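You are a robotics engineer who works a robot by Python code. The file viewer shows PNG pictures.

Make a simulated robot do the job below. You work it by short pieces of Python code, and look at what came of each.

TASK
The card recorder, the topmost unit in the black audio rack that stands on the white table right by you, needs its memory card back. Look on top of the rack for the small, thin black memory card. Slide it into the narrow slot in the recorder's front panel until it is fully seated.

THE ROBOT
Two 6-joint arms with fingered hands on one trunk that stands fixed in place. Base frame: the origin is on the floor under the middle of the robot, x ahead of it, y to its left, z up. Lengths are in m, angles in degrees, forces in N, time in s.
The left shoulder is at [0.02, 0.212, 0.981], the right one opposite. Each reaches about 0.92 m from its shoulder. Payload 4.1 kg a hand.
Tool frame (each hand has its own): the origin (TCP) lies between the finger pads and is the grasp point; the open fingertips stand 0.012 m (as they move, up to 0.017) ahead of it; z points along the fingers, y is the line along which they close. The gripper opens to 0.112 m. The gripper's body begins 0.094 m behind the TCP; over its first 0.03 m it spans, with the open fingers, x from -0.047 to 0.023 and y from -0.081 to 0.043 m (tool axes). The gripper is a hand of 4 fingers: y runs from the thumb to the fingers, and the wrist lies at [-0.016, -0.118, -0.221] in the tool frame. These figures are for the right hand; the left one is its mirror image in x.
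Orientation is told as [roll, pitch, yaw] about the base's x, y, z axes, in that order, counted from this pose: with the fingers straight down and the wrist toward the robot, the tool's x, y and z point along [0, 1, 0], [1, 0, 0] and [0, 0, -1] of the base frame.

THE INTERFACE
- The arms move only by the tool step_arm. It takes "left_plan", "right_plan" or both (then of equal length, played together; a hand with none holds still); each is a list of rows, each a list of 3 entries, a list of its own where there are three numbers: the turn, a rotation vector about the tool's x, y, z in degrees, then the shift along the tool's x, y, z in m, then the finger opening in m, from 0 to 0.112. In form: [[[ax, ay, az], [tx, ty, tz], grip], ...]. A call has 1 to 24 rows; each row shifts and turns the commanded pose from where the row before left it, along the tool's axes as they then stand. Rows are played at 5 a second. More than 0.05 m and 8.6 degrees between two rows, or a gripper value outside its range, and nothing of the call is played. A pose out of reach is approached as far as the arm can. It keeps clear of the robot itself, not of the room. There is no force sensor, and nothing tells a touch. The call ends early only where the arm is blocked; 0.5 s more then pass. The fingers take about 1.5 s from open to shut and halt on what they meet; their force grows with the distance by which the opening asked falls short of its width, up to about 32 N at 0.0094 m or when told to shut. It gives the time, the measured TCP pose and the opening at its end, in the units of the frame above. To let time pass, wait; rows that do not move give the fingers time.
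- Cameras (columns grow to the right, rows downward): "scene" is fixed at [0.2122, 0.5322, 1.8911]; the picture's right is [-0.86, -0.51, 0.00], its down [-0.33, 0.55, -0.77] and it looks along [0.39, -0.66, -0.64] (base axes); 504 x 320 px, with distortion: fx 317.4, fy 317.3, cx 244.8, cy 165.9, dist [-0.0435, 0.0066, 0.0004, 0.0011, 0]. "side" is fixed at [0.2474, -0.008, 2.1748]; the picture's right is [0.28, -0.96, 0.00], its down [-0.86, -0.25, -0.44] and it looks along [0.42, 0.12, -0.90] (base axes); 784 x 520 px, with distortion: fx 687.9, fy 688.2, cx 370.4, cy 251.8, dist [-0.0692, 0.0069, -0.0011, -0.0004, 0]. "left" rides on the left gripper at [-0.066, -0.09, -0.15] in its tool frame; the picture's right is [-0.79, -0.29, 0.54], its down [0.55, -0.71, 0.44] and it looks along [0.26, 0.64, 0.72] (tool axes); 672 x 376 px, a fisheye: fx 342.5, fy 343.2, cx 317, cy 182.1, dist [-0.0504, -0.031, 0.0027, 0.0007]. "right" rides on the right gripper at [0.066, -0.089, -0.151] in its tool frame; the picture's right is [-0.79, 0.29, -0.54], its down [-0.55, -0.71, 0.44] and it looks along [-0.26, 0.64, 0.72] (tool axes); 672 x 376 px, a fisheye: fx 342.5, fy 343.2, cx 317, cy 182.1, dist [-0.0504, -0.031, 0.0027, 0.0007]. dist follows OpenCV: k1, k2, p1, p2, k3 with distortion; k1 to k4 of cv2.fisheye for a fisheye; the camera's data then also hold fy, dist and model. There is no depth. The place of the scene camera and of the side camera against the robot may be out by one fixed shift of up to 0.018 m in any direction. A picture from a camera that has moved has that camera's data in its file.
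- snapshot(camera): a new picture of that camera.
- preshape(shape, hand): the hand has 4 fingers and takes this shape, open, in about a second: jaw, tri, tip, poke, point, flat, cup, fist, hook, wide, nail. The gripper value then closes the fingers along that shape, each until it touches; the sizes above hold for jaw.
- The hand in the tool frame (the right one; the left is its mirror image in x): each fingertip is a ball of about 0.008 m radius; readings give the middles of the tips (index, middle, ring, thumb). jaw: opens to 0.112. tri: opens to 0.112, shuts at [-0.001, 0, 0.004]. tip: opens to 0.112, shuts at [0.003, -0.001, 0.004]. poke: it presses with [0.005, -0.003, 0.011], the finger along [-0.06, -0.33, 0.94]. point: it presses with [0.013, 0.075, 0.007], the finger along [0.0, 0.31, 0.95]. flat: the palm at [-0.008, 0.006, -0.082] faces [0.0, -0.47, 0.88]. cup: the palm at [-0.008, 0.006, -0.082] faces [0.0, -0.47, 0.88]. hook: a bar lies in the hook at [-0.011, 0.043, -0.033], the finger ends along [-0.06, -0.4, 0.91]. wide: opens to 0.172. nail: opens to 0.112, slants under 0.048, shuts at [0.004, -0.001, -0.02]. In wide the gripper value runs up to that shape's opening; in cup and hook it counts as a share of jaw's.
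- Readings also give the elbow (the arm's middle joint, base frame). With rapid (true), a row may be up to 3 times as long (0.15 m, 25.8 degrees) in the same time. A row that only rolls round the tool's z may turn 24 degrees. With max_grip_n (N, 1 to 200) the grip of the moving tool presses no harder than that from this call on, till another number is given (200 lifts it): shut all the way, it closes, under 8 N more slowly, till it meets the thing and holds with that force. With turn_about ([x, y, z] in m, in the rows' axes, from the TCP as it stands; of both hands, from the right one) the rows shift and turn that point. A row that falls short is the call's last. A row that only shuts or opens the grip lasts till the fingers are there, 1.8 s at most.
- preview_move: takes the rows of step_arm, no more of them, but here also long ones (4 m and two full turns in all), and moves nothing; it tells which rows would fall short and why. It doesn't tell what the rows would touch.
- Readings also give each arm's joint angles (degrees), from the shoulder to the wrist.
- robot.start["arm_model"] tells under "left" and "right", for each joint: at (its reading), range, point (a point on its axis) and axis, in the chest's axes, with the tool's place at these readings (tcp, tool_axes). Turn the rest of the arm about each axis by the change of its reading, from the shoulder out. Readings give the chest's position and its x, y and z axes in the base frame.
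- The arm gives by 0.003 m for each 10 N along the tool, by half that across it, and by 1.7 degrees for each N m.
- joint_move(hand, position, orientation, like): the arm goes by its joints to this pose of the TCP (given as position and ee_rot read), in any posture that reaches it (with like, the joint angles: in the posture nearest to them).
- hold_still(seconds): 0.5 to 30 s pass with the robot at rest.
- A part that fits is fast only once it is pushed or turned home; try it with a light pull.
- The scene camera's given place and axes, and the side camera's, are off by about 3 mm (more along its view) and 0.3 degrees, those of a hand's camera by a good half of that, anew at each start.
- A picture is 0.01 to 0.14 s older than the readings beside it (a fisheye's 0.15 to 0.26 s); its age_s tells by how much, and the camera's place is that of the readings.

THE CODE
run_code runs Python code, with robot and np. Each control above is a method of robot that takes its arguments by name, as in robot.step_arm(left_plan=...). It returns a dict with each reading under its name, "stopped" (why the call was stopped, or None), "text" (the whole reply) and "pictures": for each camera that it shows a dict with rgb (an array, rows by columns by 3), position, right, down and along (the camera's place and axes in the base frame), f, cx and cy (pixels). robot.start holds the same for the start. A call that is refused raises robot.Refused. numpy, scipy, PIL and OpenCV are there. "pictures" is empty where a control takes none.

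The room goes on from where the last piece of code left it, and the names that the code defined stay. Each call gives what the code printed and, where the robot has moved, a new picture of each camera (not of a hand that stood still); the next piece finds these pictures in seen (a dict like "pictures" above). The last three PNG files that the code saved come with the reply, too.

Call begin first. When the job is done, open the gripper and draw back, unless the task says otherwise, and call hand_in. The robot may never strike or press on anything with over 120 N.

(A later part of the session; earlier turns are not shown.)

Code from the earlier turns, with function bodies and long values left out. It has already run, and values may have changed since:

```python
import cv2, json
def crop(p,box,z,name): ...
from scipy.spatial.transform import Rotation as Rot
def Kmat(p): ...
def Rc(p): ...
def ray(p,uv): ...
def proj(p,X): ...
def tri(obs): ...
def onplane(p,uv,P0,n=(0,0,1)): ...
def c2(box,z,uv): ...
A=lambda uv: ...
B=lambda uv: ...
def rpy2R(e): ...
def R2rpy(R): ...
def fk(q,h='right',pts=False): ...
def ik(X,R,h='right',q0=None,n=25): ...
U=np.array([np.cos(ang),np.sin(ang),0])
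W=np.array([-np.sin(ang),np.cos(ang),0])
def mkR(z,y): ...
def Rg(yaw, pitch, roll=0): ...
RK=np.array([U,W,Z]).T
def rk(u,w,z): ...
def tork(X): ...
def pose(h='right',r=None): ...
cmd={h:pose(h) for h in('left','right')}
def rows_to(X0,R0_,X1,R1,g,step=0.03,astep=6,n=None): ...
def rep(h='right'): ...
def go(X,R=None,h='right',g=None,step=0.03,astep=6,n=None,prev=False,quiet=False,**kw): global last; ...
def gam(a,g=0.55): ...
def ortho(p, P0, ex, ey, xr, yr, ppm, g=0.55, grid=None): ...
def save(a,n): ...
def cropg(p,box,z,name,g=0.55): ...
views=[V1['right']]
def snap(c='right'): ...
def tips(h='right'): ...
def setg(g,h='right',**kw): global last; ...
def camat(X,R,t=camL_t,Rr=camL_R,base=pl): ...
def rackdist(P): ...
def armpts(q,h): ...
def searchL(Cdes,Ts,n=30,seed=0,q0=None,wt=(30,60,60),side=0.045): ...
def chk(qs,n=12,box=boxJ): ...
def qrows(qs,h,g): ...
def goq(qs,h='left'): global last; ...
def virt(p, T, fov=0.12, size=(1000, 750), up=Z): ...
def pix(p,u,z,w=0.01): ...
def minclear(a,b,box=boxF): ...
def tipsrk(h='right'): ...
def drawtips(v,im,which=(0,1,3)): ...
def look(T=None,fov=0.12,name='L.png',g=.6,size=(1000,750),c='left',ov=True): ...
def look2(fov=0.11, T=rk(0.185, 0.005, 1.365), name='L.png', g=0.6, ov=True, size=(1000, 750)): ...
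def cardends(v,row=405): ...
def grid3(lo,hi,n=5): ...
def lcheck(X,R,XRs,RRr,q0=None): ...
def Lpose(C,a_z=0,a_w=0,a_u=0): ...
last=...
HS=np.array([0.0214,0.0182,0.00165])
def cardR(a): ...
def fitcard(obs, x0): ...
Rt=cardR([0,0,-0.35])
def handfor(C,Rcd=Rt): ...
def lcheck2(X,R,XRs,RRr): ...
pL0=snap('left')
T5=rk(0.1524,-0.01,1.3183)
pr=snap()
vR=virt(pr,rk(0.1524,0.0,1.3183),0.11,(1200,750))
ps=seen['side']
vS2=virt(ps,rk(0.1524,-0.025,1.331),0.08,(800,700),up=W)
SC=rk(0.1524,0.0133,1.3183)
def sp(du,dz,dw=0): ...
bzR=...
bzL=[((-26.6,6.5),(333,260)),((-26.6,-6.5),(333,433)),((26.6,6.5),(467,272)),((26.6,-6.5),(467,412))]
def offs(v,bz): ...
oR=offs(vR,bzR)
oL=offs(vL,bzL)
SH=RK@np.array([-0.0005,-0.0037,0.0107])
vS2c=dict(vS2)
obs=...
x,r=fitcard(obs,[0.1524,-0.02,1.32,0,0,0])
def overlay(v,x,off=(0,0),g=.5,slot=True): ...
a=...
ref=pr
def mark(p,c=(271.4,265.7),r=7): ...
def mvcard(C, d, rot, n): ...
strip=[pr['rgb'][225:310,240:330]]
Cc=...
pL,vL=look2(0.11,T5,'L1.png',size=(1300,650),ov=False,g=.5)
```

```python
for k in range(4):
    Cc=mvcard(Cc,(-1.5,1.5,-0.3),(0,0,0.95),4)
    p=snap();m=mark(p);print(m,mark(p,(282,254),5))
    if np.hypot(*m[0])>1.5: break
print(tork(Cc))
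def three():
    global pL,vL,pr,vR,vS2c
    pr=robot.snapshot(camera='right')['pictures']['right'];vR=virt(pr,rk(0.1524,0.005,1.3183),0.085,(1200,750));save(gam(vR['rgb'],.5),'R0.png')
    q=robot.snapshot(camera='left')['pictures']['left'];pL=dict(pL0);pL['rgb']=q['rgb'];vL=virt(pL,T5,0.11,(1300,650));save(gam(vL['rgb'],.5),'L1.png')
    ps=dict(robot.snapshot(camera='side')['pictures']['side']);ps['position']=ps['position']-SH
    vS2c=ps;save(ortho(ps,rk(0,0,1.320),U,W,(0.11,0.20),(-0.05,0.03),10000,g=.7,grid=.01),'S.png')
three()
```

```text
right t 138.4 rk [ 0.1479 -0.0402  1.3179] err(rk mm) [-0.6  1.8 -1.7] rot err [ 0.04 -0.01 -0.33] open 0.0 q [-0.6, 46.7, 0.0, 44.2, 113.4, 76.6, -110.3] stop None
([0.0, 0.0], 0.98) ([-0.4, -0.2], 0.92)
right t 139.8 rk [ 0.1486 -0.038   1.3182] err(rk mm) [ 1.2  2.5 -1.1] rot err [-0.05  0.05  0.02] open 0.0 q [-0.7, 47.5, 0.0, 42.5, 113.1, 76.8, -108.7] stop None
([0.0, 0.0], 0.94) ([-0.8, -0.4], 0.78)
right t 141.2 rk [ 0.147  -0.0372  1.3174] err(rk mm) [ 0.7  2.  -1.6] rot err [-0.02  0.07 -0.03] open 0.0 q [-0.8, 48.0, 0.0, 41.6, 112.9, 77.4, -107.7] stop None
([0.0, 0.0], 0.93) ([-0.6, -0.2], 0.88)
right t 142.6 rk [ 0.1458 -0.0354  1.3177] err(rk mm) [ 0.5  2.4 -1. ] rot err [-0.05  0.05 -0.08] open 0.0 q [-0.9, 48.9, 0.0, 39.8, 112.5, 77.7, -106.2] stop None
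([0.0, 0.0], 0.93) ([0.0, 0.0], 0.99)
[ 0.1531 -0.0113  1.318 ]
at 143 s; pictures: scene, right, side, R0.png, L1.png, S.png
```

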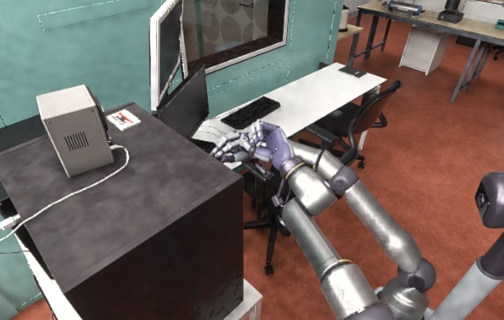

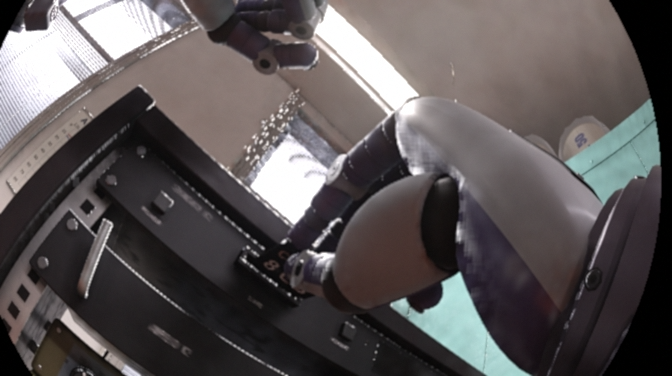

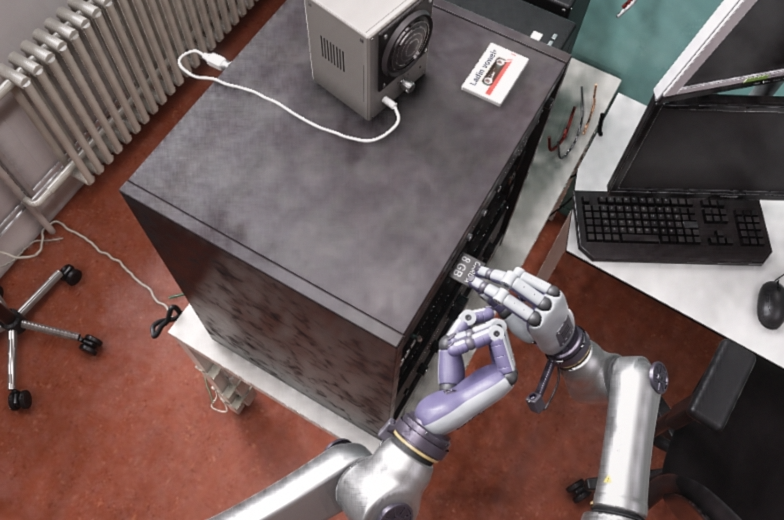

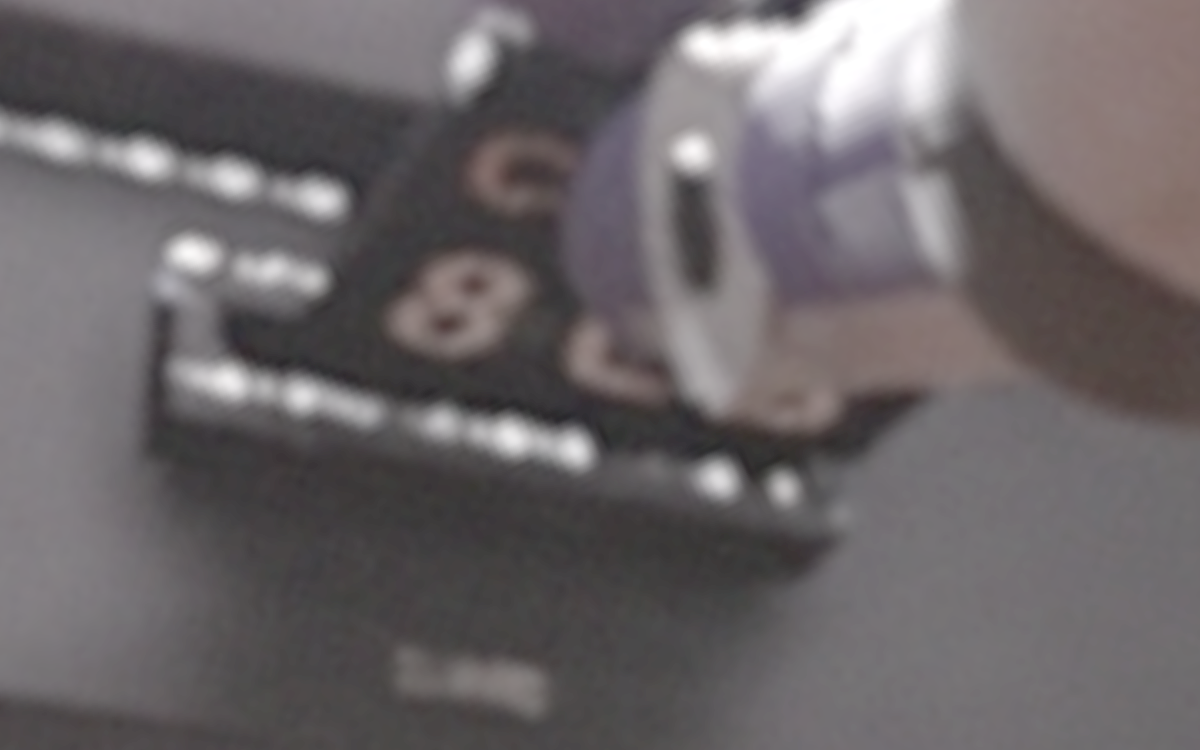

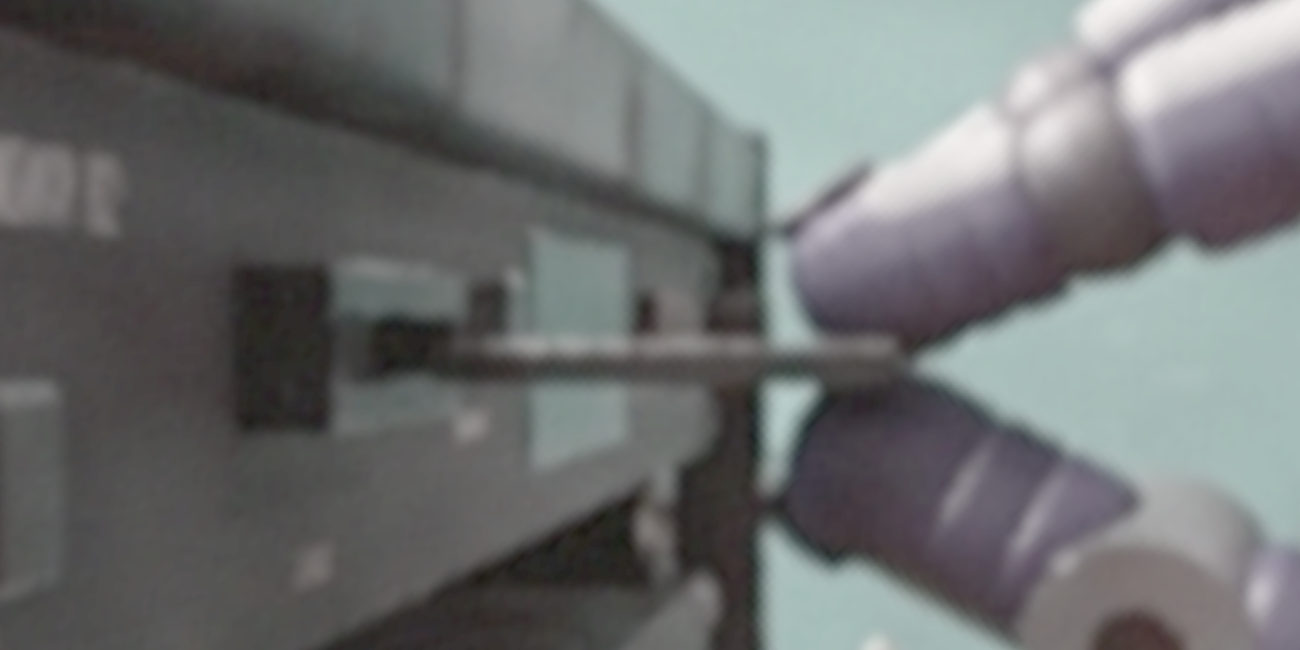

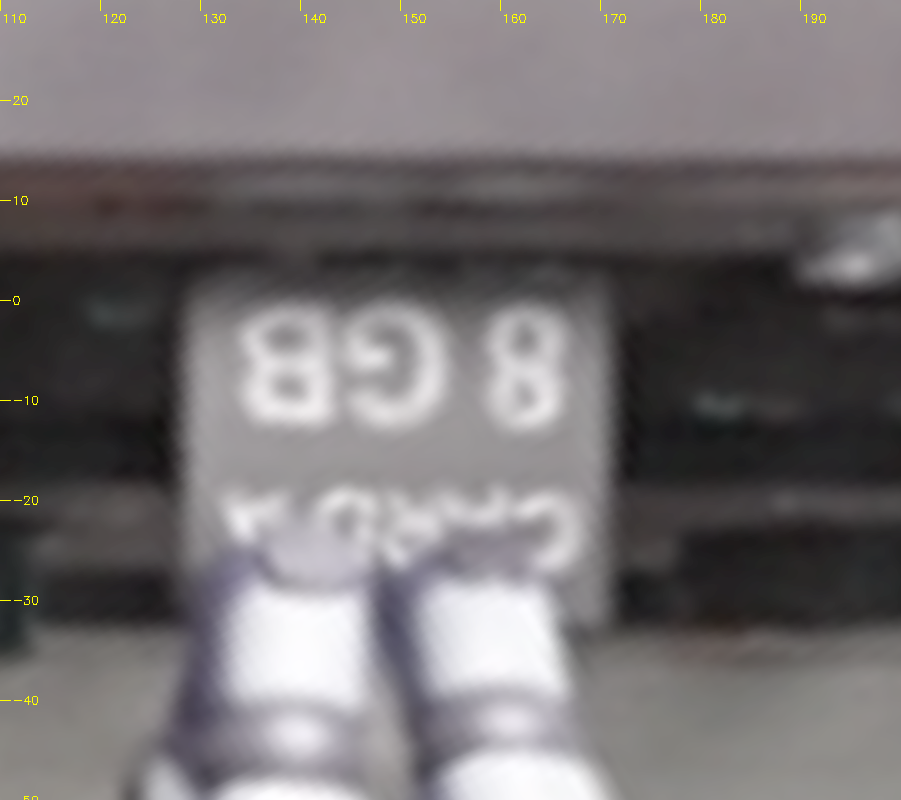

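```python
def stretch(a,lo,hi): return np.clip((a.astype(float)-lo)/(hi-lo)*255,0,255).astype(np.uint8)
acc=np.mean([robot.snapshot(camera='right')['pictures']['right']['rgb'].astype(float) for _ in range(4)],0)
pra=dict(pr);pra['rgb']=acc.astype(np.float32)
vRa=virt(pra,rk(0.1524,0.005,1.3183),0.085,(1200,750));print(vRa['rgb'][370,330],vRa['rgb'][340,245],vRa['rgb'][300,370],vRa['rgb'][600,700])
save(stretch(vRa['rgb'],5,70),'R0.png')
acc=np.mean([robot.snapshot(camera='left')['pictures']['left']['rgb'].astype(float) for _ in range(4)],0)
pLa=dict(pL0);pLa['rgb']=acc.astype(np.float32)
vLa=virt(pLa,rk(0.1524,0.0,1.3167),0.065,(1300,650));save(stretch(vLa['rgb'],0,110),'L1.png')
```

```text
[7.3816 6.9123 7.0287] [11.0253 10.4387 10.9851] [13.2358 11.7281 12.4472] [15.3737 15.0739 14.3859]
at 143 s; pictures: R0.png, L1.png
```

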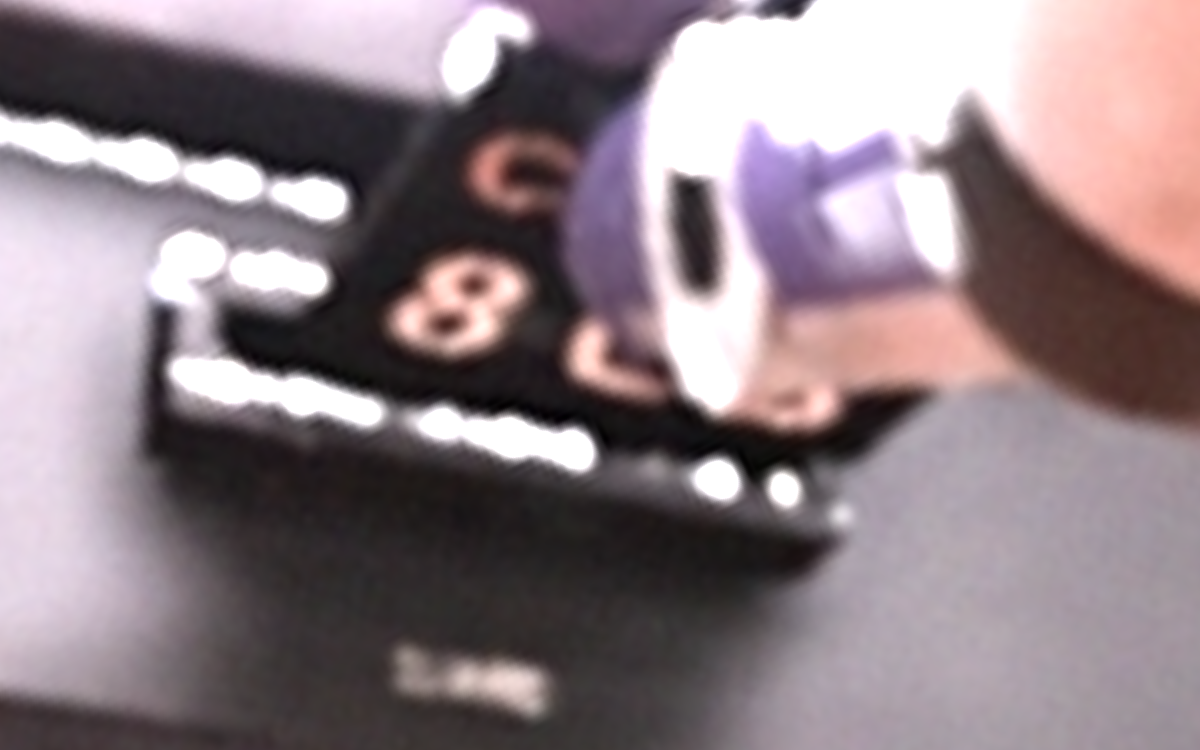

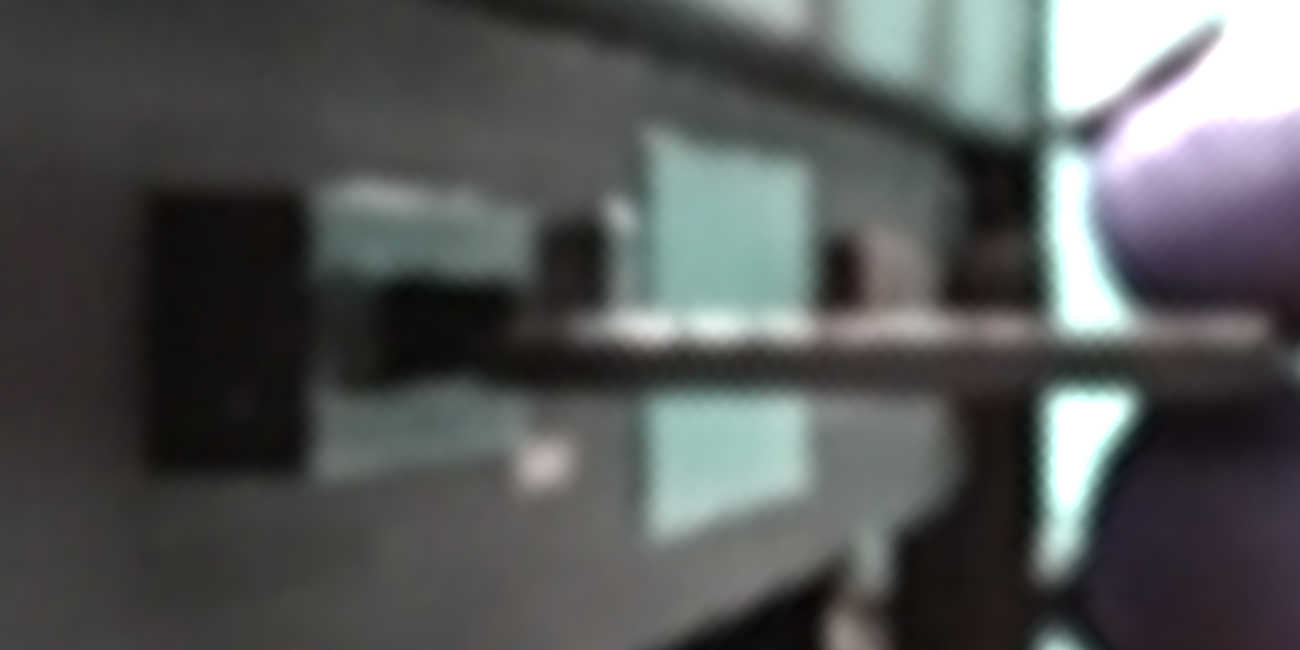

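```python
def two():
    global pra,vRa,pLa,vLa
    robot.hold_still(seconds=0.5)
    ps_=[robot.snapshot(camera='right')['pictures']['right'] for _ in range(2)]
    pra=dict(ps_[0]);pra['rgb']=np.mean([q['rgb'] for q in ps_],0).astype(np.float32);print('slip px',mark(ps_[0]),mark(ps_[0],(282,254),5))
    vRa=virt(pra,rk(0.1524,0.005,1.3183),0.085,(1200,750));save(gam(stretch(vRa['rgb'],3,150),.55),'R0.png')
    pLa=dict(pL0);pLa['rgb']=np.mean([robot.snapshot(camera='left')['pictures']['left']['rgb'] for _ in range(2)],0).astype(np.float32)
    vLa=virt(pLa,rk(0.1524,0.0,1.3167),0.065,(1300,650));im=gam(stretch(vLa['rgb'],0,170),.7)
    for xx in range(0,1300,40): cv2.line(im,(xx,330),(xx+8,330),(255,255,0),1)
    save(im,'L1.png')
Cc=mvcard(Cc,(-1.6,2.5,1.0),(0,0,0),6)
two()
```

```text
right t 144.4 rk [ 0.1432 -0.0332  1.3186] err(rk mm) [-0.5  2.1 -1.1] rot err [-0.04  0.06 -0.08] open 0.0 q [-1.2, 48.6, 0.0, 40.5, 112.6, 77.6, -106.7] stop None
slip px ([1.0, -0.2], 0.93) ([0.4, -0.6], 0.94)
at 145 s; pictures: scene, side, R0.png, L1.png
```

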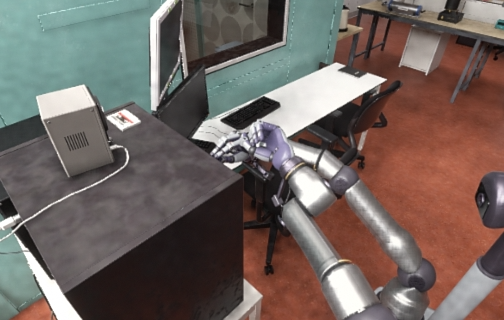

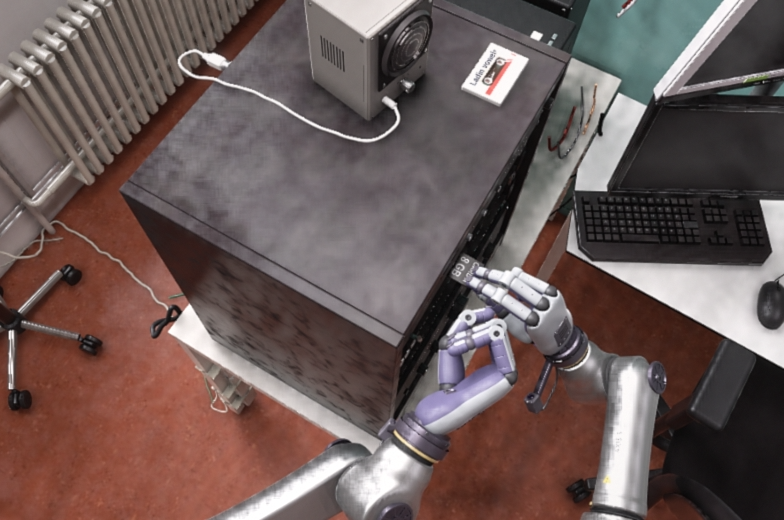

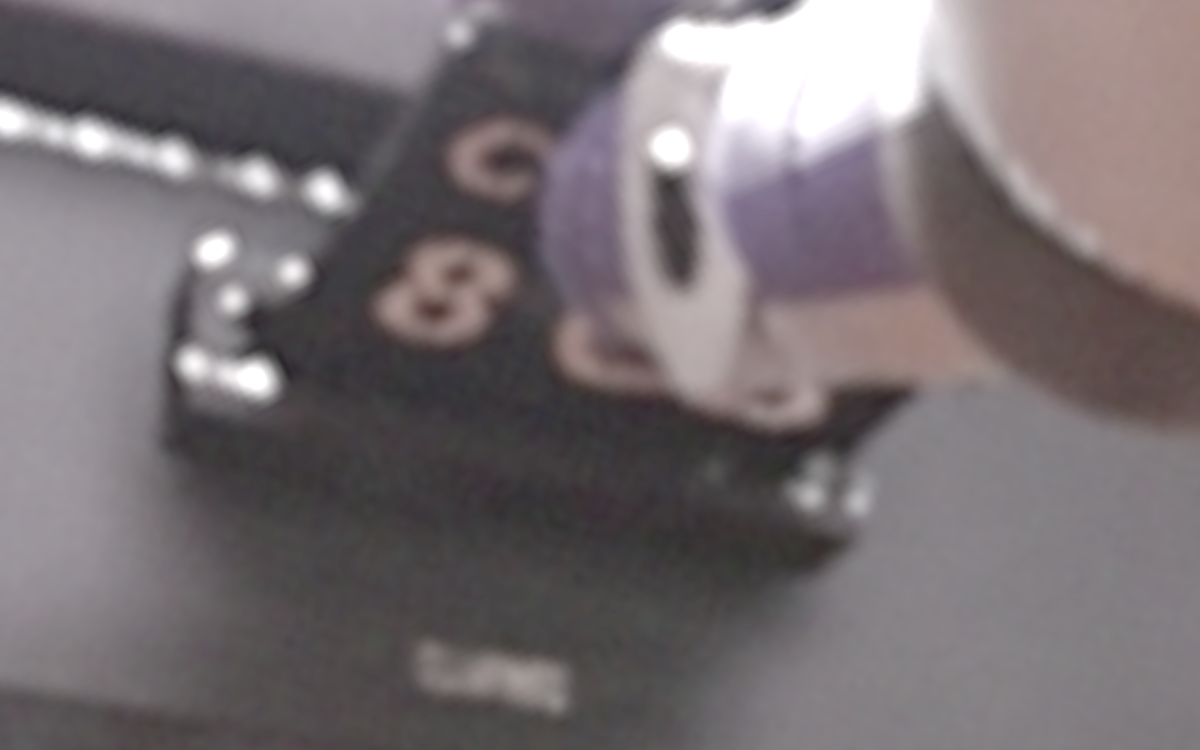

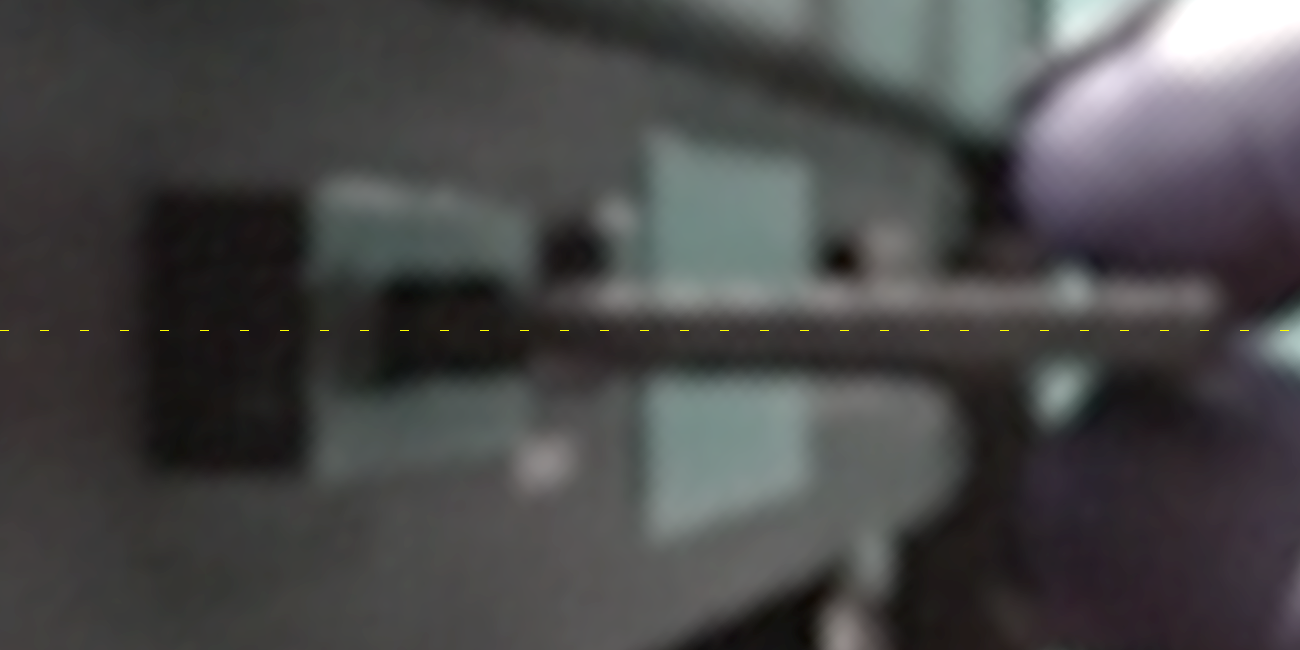

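```python
ref=robot.snapshot(camera='right')['pictures']['right']
for d in [(-0.4,1.5,-0.1),(0,2,0),(0,2,0)]:
    Cc=mvcard(Cc,d,(0,0,0),4)
    p=snap();m=mark(p);print(m,mark(p,(282,254),5))
    if np.hypot(*m[0])>1.6: break
two()
```

```text
right t 145.8 rk [ 0.1441 -0.032   1.318 ] err(rk mm) [ 0.8  1.8 -1.6] rot err [-0.05  0.05 -0.08] open 0.0028 q [-1.3, 48.7, 0.0, 40.4, 112.6, 77.4, -106.7] stop None
([0.8, 0.2], 0.99) ([0.6, -0.4], 0.97)
right t 147.2 rk [ 0.1439 -0.0302  1.3186] err(rk mm) [ 0.6  1.6 -1. ] rot err [-0.04  0.06 -0.08] open 0.002 q [-1.6, 48.8, 0.0, 40.2, 112.6, 77.2, -106.7] stop None
([0.0, -0.2], 0.99) ([0.2, 0.0], 0.98)
right t 148.6 rk [ 0.1434 -0.0274  1.3187] err(rk mm) [ 0.2  2.5 -0.9] rot err [-0.04  0.06  0.12] open 0.002 q [-1.7, 49.0, 0.0, 39.8, 112.6, 77.0, -106.6] stop None
([-0.2, -0.4], 0.99) ([0.2, -0.2], 0.97)
slip px ([-0.2, -0.4], 0.99) ([0.2, -0.2], 0.98)
at 150 s; pictures: scene, right, side, R0.png, L1.png
```

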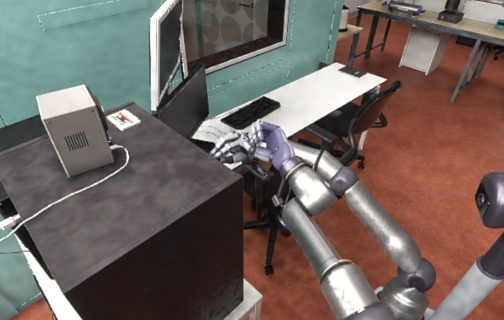

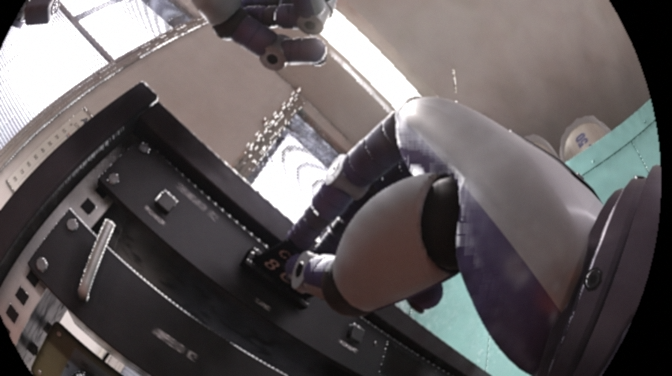

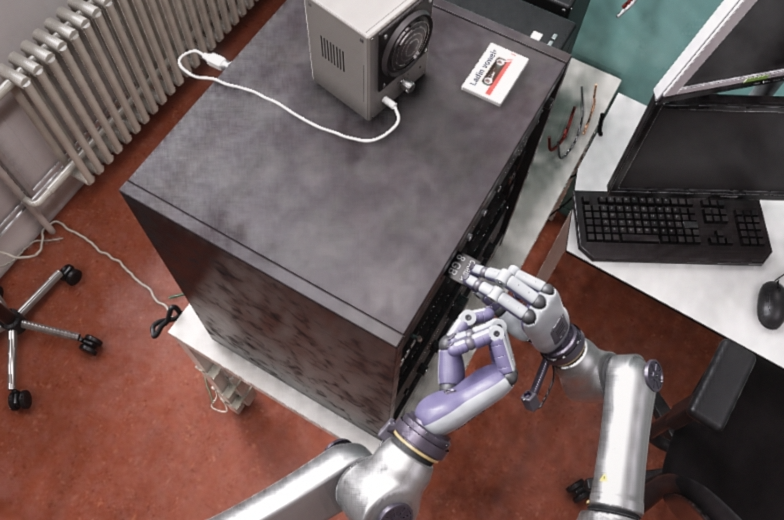

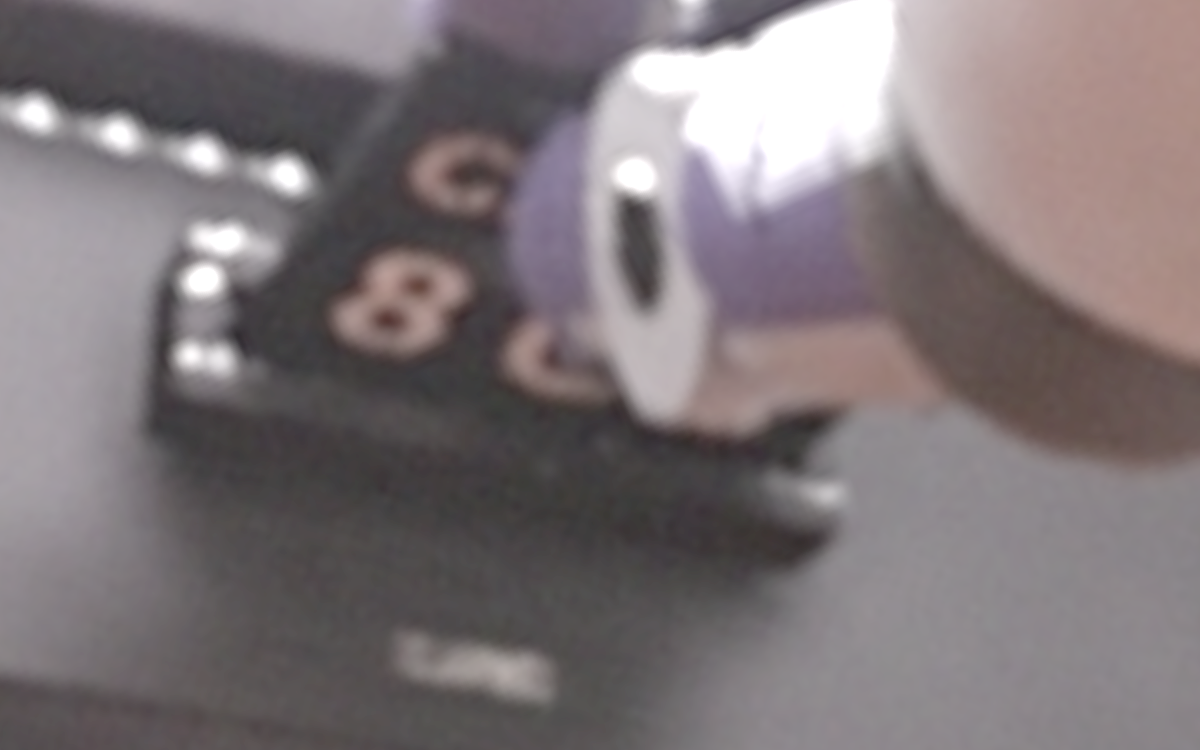

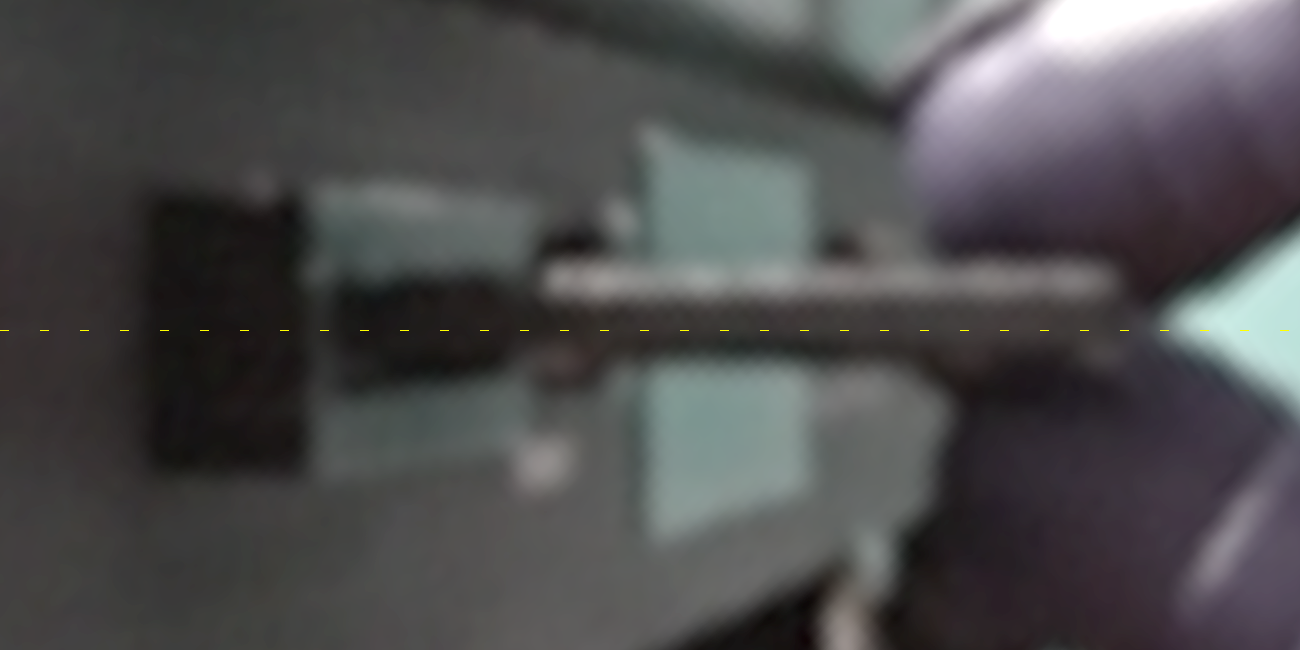

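```python
Cc=mvcard(Cc,(0,0,-0.5),(0,-1.0,0),4)
for d in [(0,2,0),(0,2,0)]:
    Cc=mvcard(Cc,d,(0,0,0),4)
    p=snap();m=mark(p);print(m,mark(p,(282,254),5))
    if np.hypot(*m[0])>1.8: break
two()
```

```text
right t 150.5 rk [ 0.1439 -0.0286  1.3188] err(rk mm) [ 0.7  1.3 -0.1] rot err [-0.12  0.49 -0.11] open 0.0 q [-1.6, 49.4, 0.0, 39.0, 112.4, 77.4, -106.7] stop None
right t 151.4 rk [ 0.1439 -0.0287  1.3182] err(rk mm) [ 0.6 -0.9 -0.7] rot err [-0.01  0.32 -0.01] open 0.0 q [-1.7, 49.6, 0.0, 38.6, 112.4, 77.3, -106.6] stop None
([-0.6, -0.8], 0.97) ([-0.2, -0.2], 0.98)
right t 153.2 rk [ 0.1429 -0.0259  1.3192] err(rk mm) [-0.3 -0.1  0.3] rot err [-0.05  0.42  0.09] open 0.0023 q [-1.9, 49.8, 0.0, 38.4, 112.5, 77.0, -106.7] stop None
([0.0, -1.0], 0.96) ([0.6, -0.8], 0.97)
slip px ([0.0, -1.0], 0.96) ([0.4, -0.2], 0.97)
at 154 s; pictures: scene, right, side, R0.png, L1.png
```

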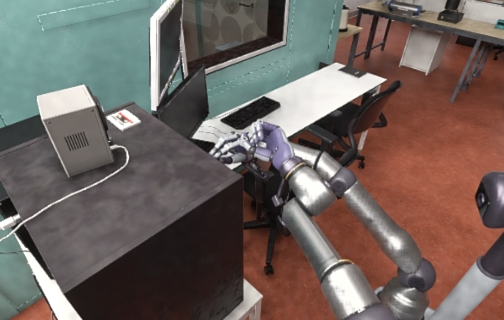

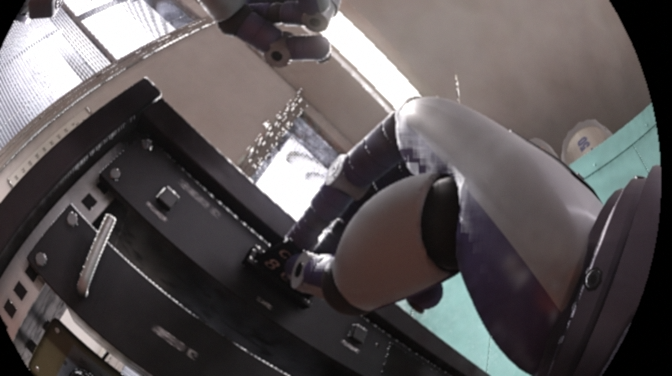

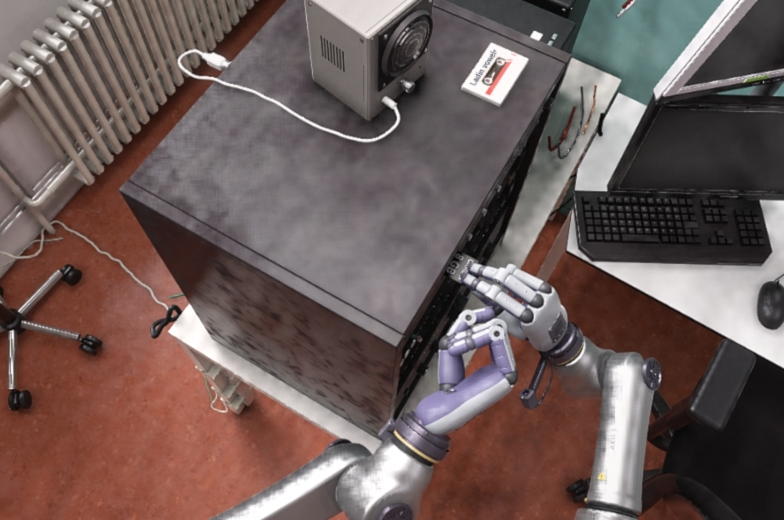

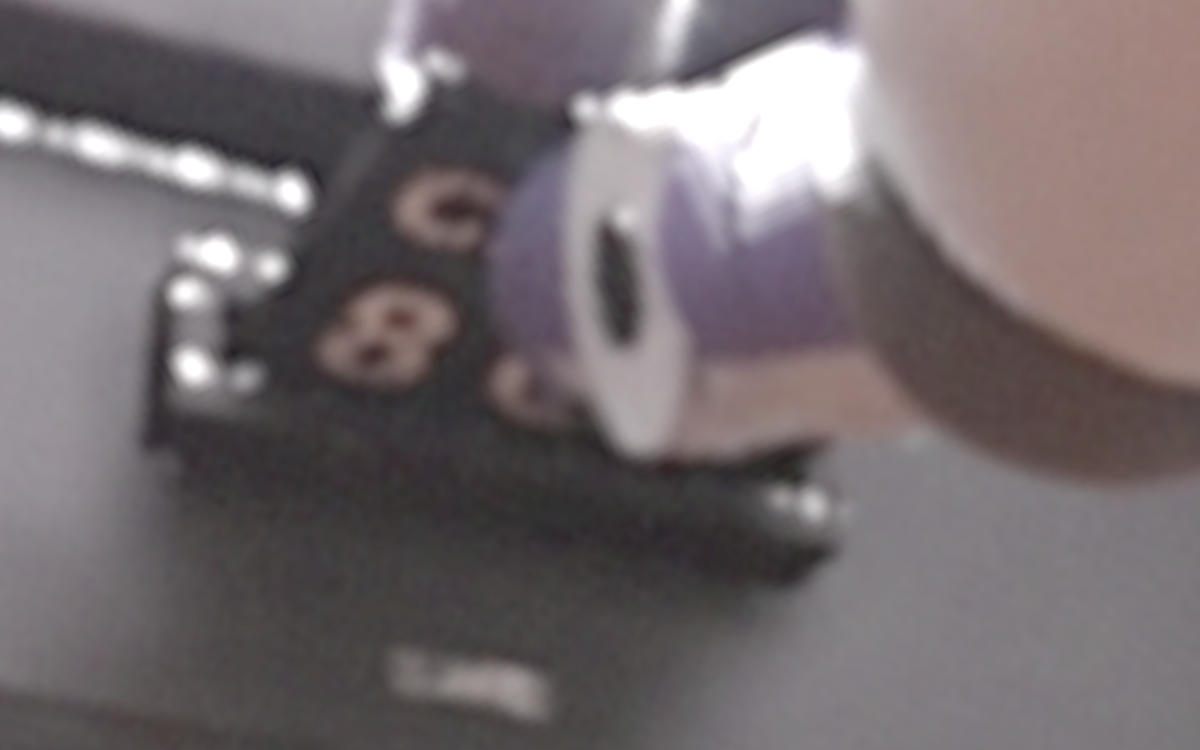

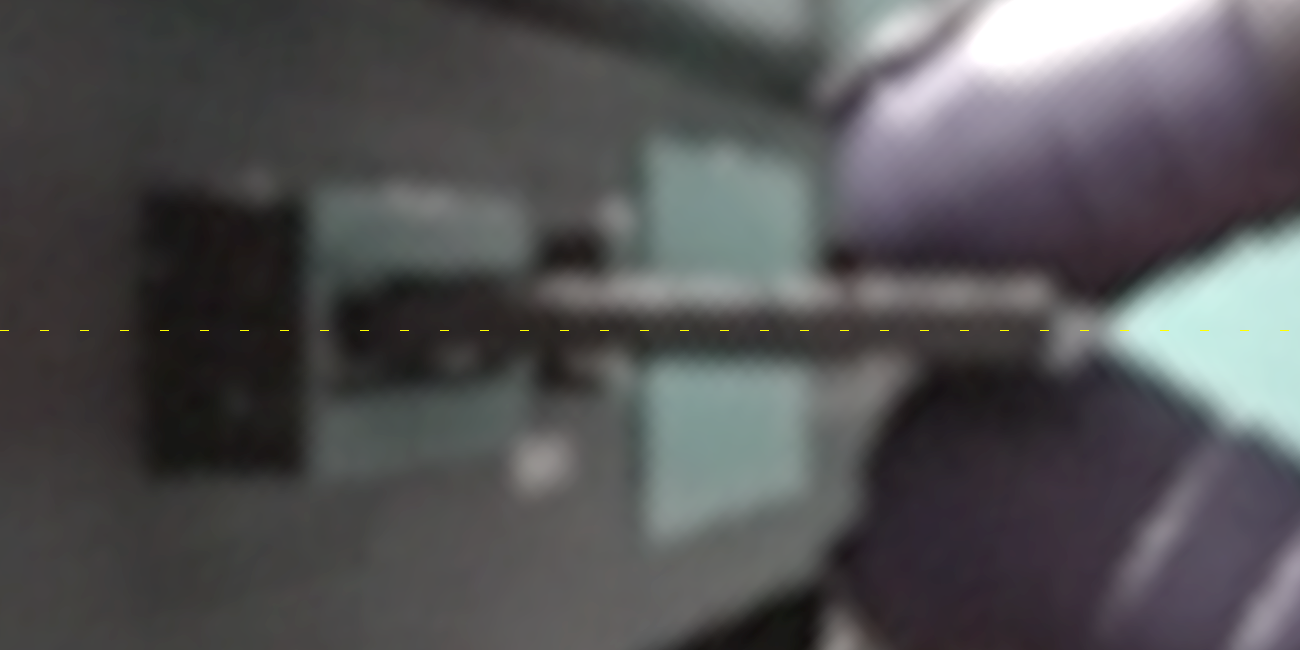

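```python
ref=robot.snapshot(camera='right')['pictures']['right']
for d in [(0,3,-0.3),(0,3,0),(0,3,0)]:
    Cc=mvcard(Cc,d,(0,0,0),5)
    p=snap();m=mark(p,(282,254),5);print(m,mark(p))
    if np.hypot(*m[0])>2.0: break
two()
```

```text
right t 155.4 rk [ 0.1424 -0.0223  1.3179] err(rk mm) [-0.8  0.6 -0.7] rot err [-0.01  0.32  0.19] open 0.0019 q [-2.2, 49.9, 0.0, 38.3, 112.5, 76.8, -106.8] stop None
([0.0, 0.4], 0.96) ([0.2, 0.8], 0.97)
right t 157.1 rk [ 0.1435 -0.021   1.3188] err(rk mm) [ 0.3 -1.2  0.2] rot err [ 0.03  0.35 -0.21] open 0.0019 q [-2.4, 50.1, 0.0, 38.2, 112.5, 76.6, -106.9] stop None
([0.2, 0.4], 0.95) ([0.6, 0.4], 0.95)
right t 158.7 rk [ 0.144  -0.0205  1.3192] err(rk mm) [ 0.8 -3.7  0.6] rot err [-0.26  0.04 -0.24] open 0.0016 q [-2.5, 50.4, 0.0, 37.2, 112.1, 76.5, -106.6] stop None
([1.2, -0.2], 0.97) ([1.2, 0.0], 0.95)
slip px ([1.2, 0.0], 0.95) ([1.2, -0.2], 0.96)
at 160 s; pictures: scene, right, side, R0.png, L1.png
```

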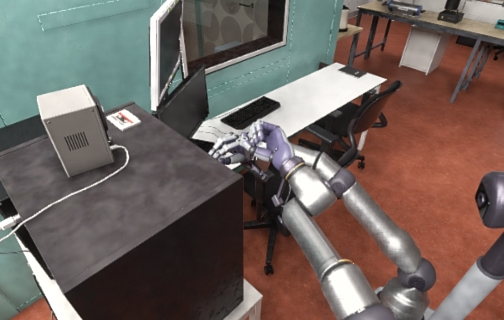

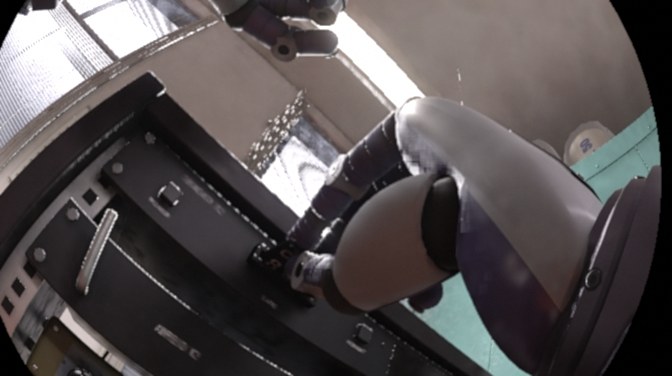

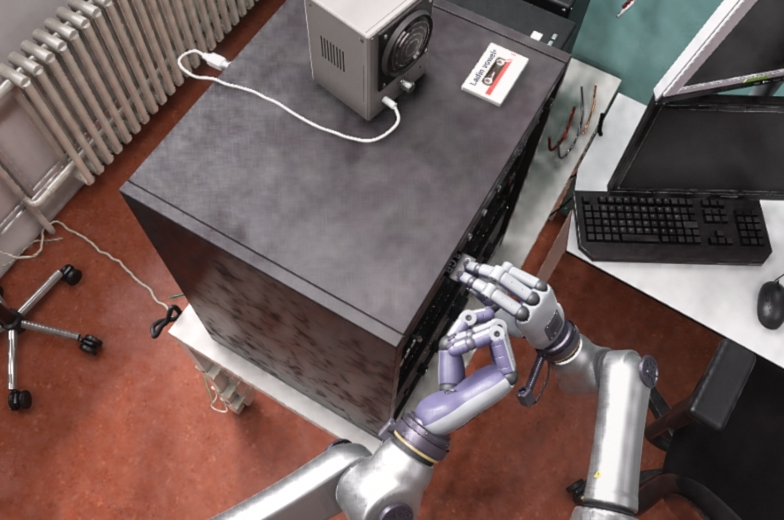

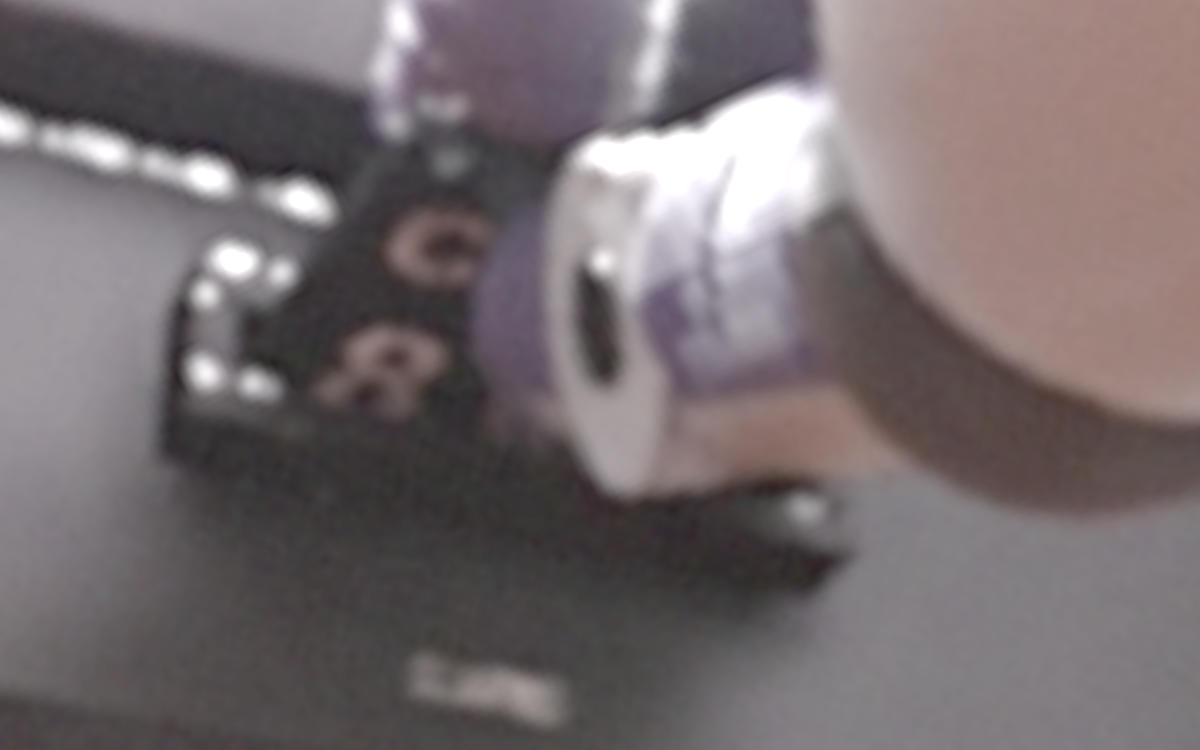

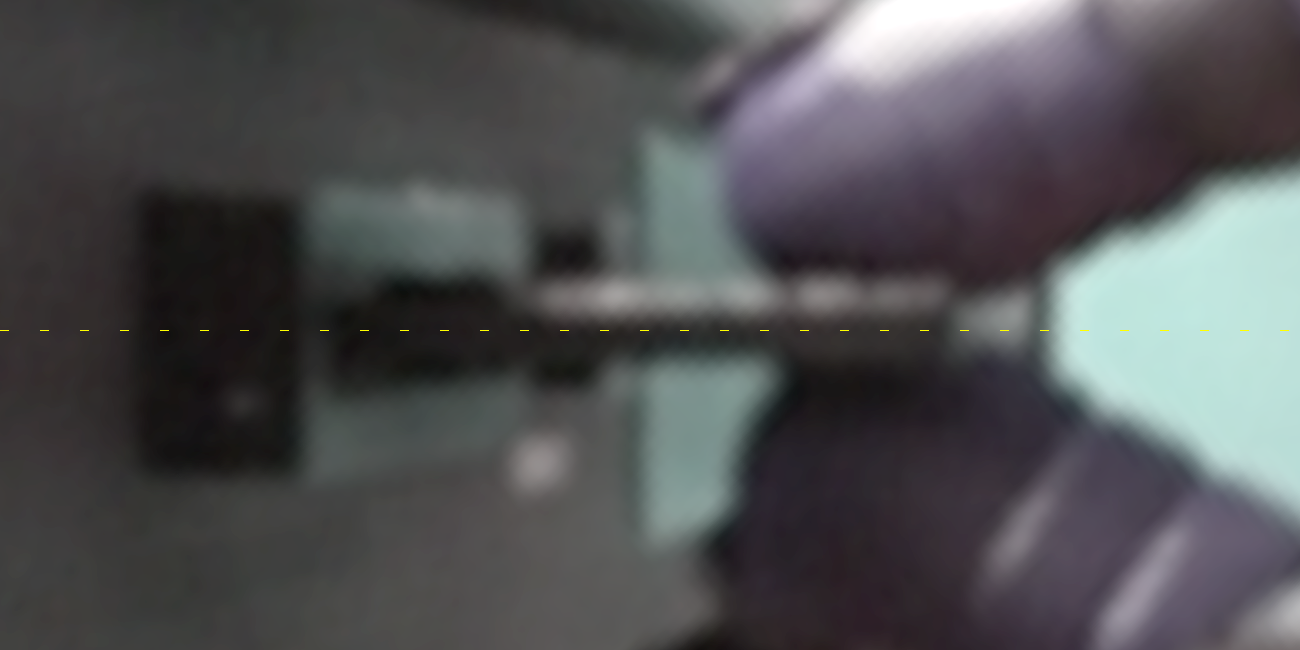

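```python
print(last['text'])
def rear(v=None):
    # x of the card's rear near corner, from its top highlight in the left view
    a=(v or vLa)['rgb'].mean(2);return a
Cc=mvcard(Cc,(0,-3,0),(0,0,0),5);print(tips())
two()
ps=dict(robot.snapshot(camera='side')['pictures']['side']);ps['position']=ps['position']-SH
save(ortho(ps,rk(0,0,1.320),U,W,(0.11,0.20),(-0.05,0.03),10000,g=.7,grid=.01),'S.png')
```

```text
clock: 158.7
left_position: [0.5697, -0.0356, 1.4401]
left_ee_rot: [113.5, -0.3, -71.3]
left_opening: 0.0001
left_shape: fist
left_fingertips: [[-0.005, -0.0205, -0.0493], [0.0106, -0.024, -0.0489], [0.0277, -0.0277, -0.0557], [-0.0249, 0.0206, -0.022]]
left_joint angles: [-38.4, 20.0, 0.0, 91.1, -157.5, 34.3, 35.1]
left_elbow: [0.1436, 0.2305, 1.3344]
right_position: [0.6503, -0.0269, 1.3192]
right_ee_rot: [-127.7, -82.0, -161.8]
right_opening: 0.0016
right_shape: tri
right_fingertips: [[0.007, 0.008, 0.0034], [-0.0108, 0.0075, 0.0043], [-0.027, -0.0242, -0.0629], [0.0004, -0.0072, 0.0032]]
right_joint angles: [-2.5, 50.4, 0.0, 37.2, 112.1, 76.5, -106.6]
right_elbow: [0.3292, -0.2724, 1.1829]
right joints allow a turn about the tool's z of: [80.0, -10.0]
chest position: [-0.0006, -0.0002, 0.98]
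chest axes: [[1.0, -0.0001, 0.0001], [0.0001, 1.0, 0.0003], [-0.0001, -0.0003, 1.0]]
right t 161.0 rk [ 0.1434 -0.02    1.319 ] err(rk mm) [ 0.1 -0.2  0.4] rot err [-0.24 -0.07 -0.04] open 0.0024 q [-2.4, 50.3, 0.0, 37.4, 112.1, 76.6, -106.6] stop None
[[ 0.007   0.008   0.0034]
 [-0.0108  0.0075  0.0043]
 [-0.027  -0.0242 -0.0629]
 [ 0.0004 -0.0072  0.0032]]
slip px ([1.2, -0.4], 0.95) ([1.0, -0.2], 0.95)
at 162 s; pictures: scene, side, R0.png, L1.png, S.png
```

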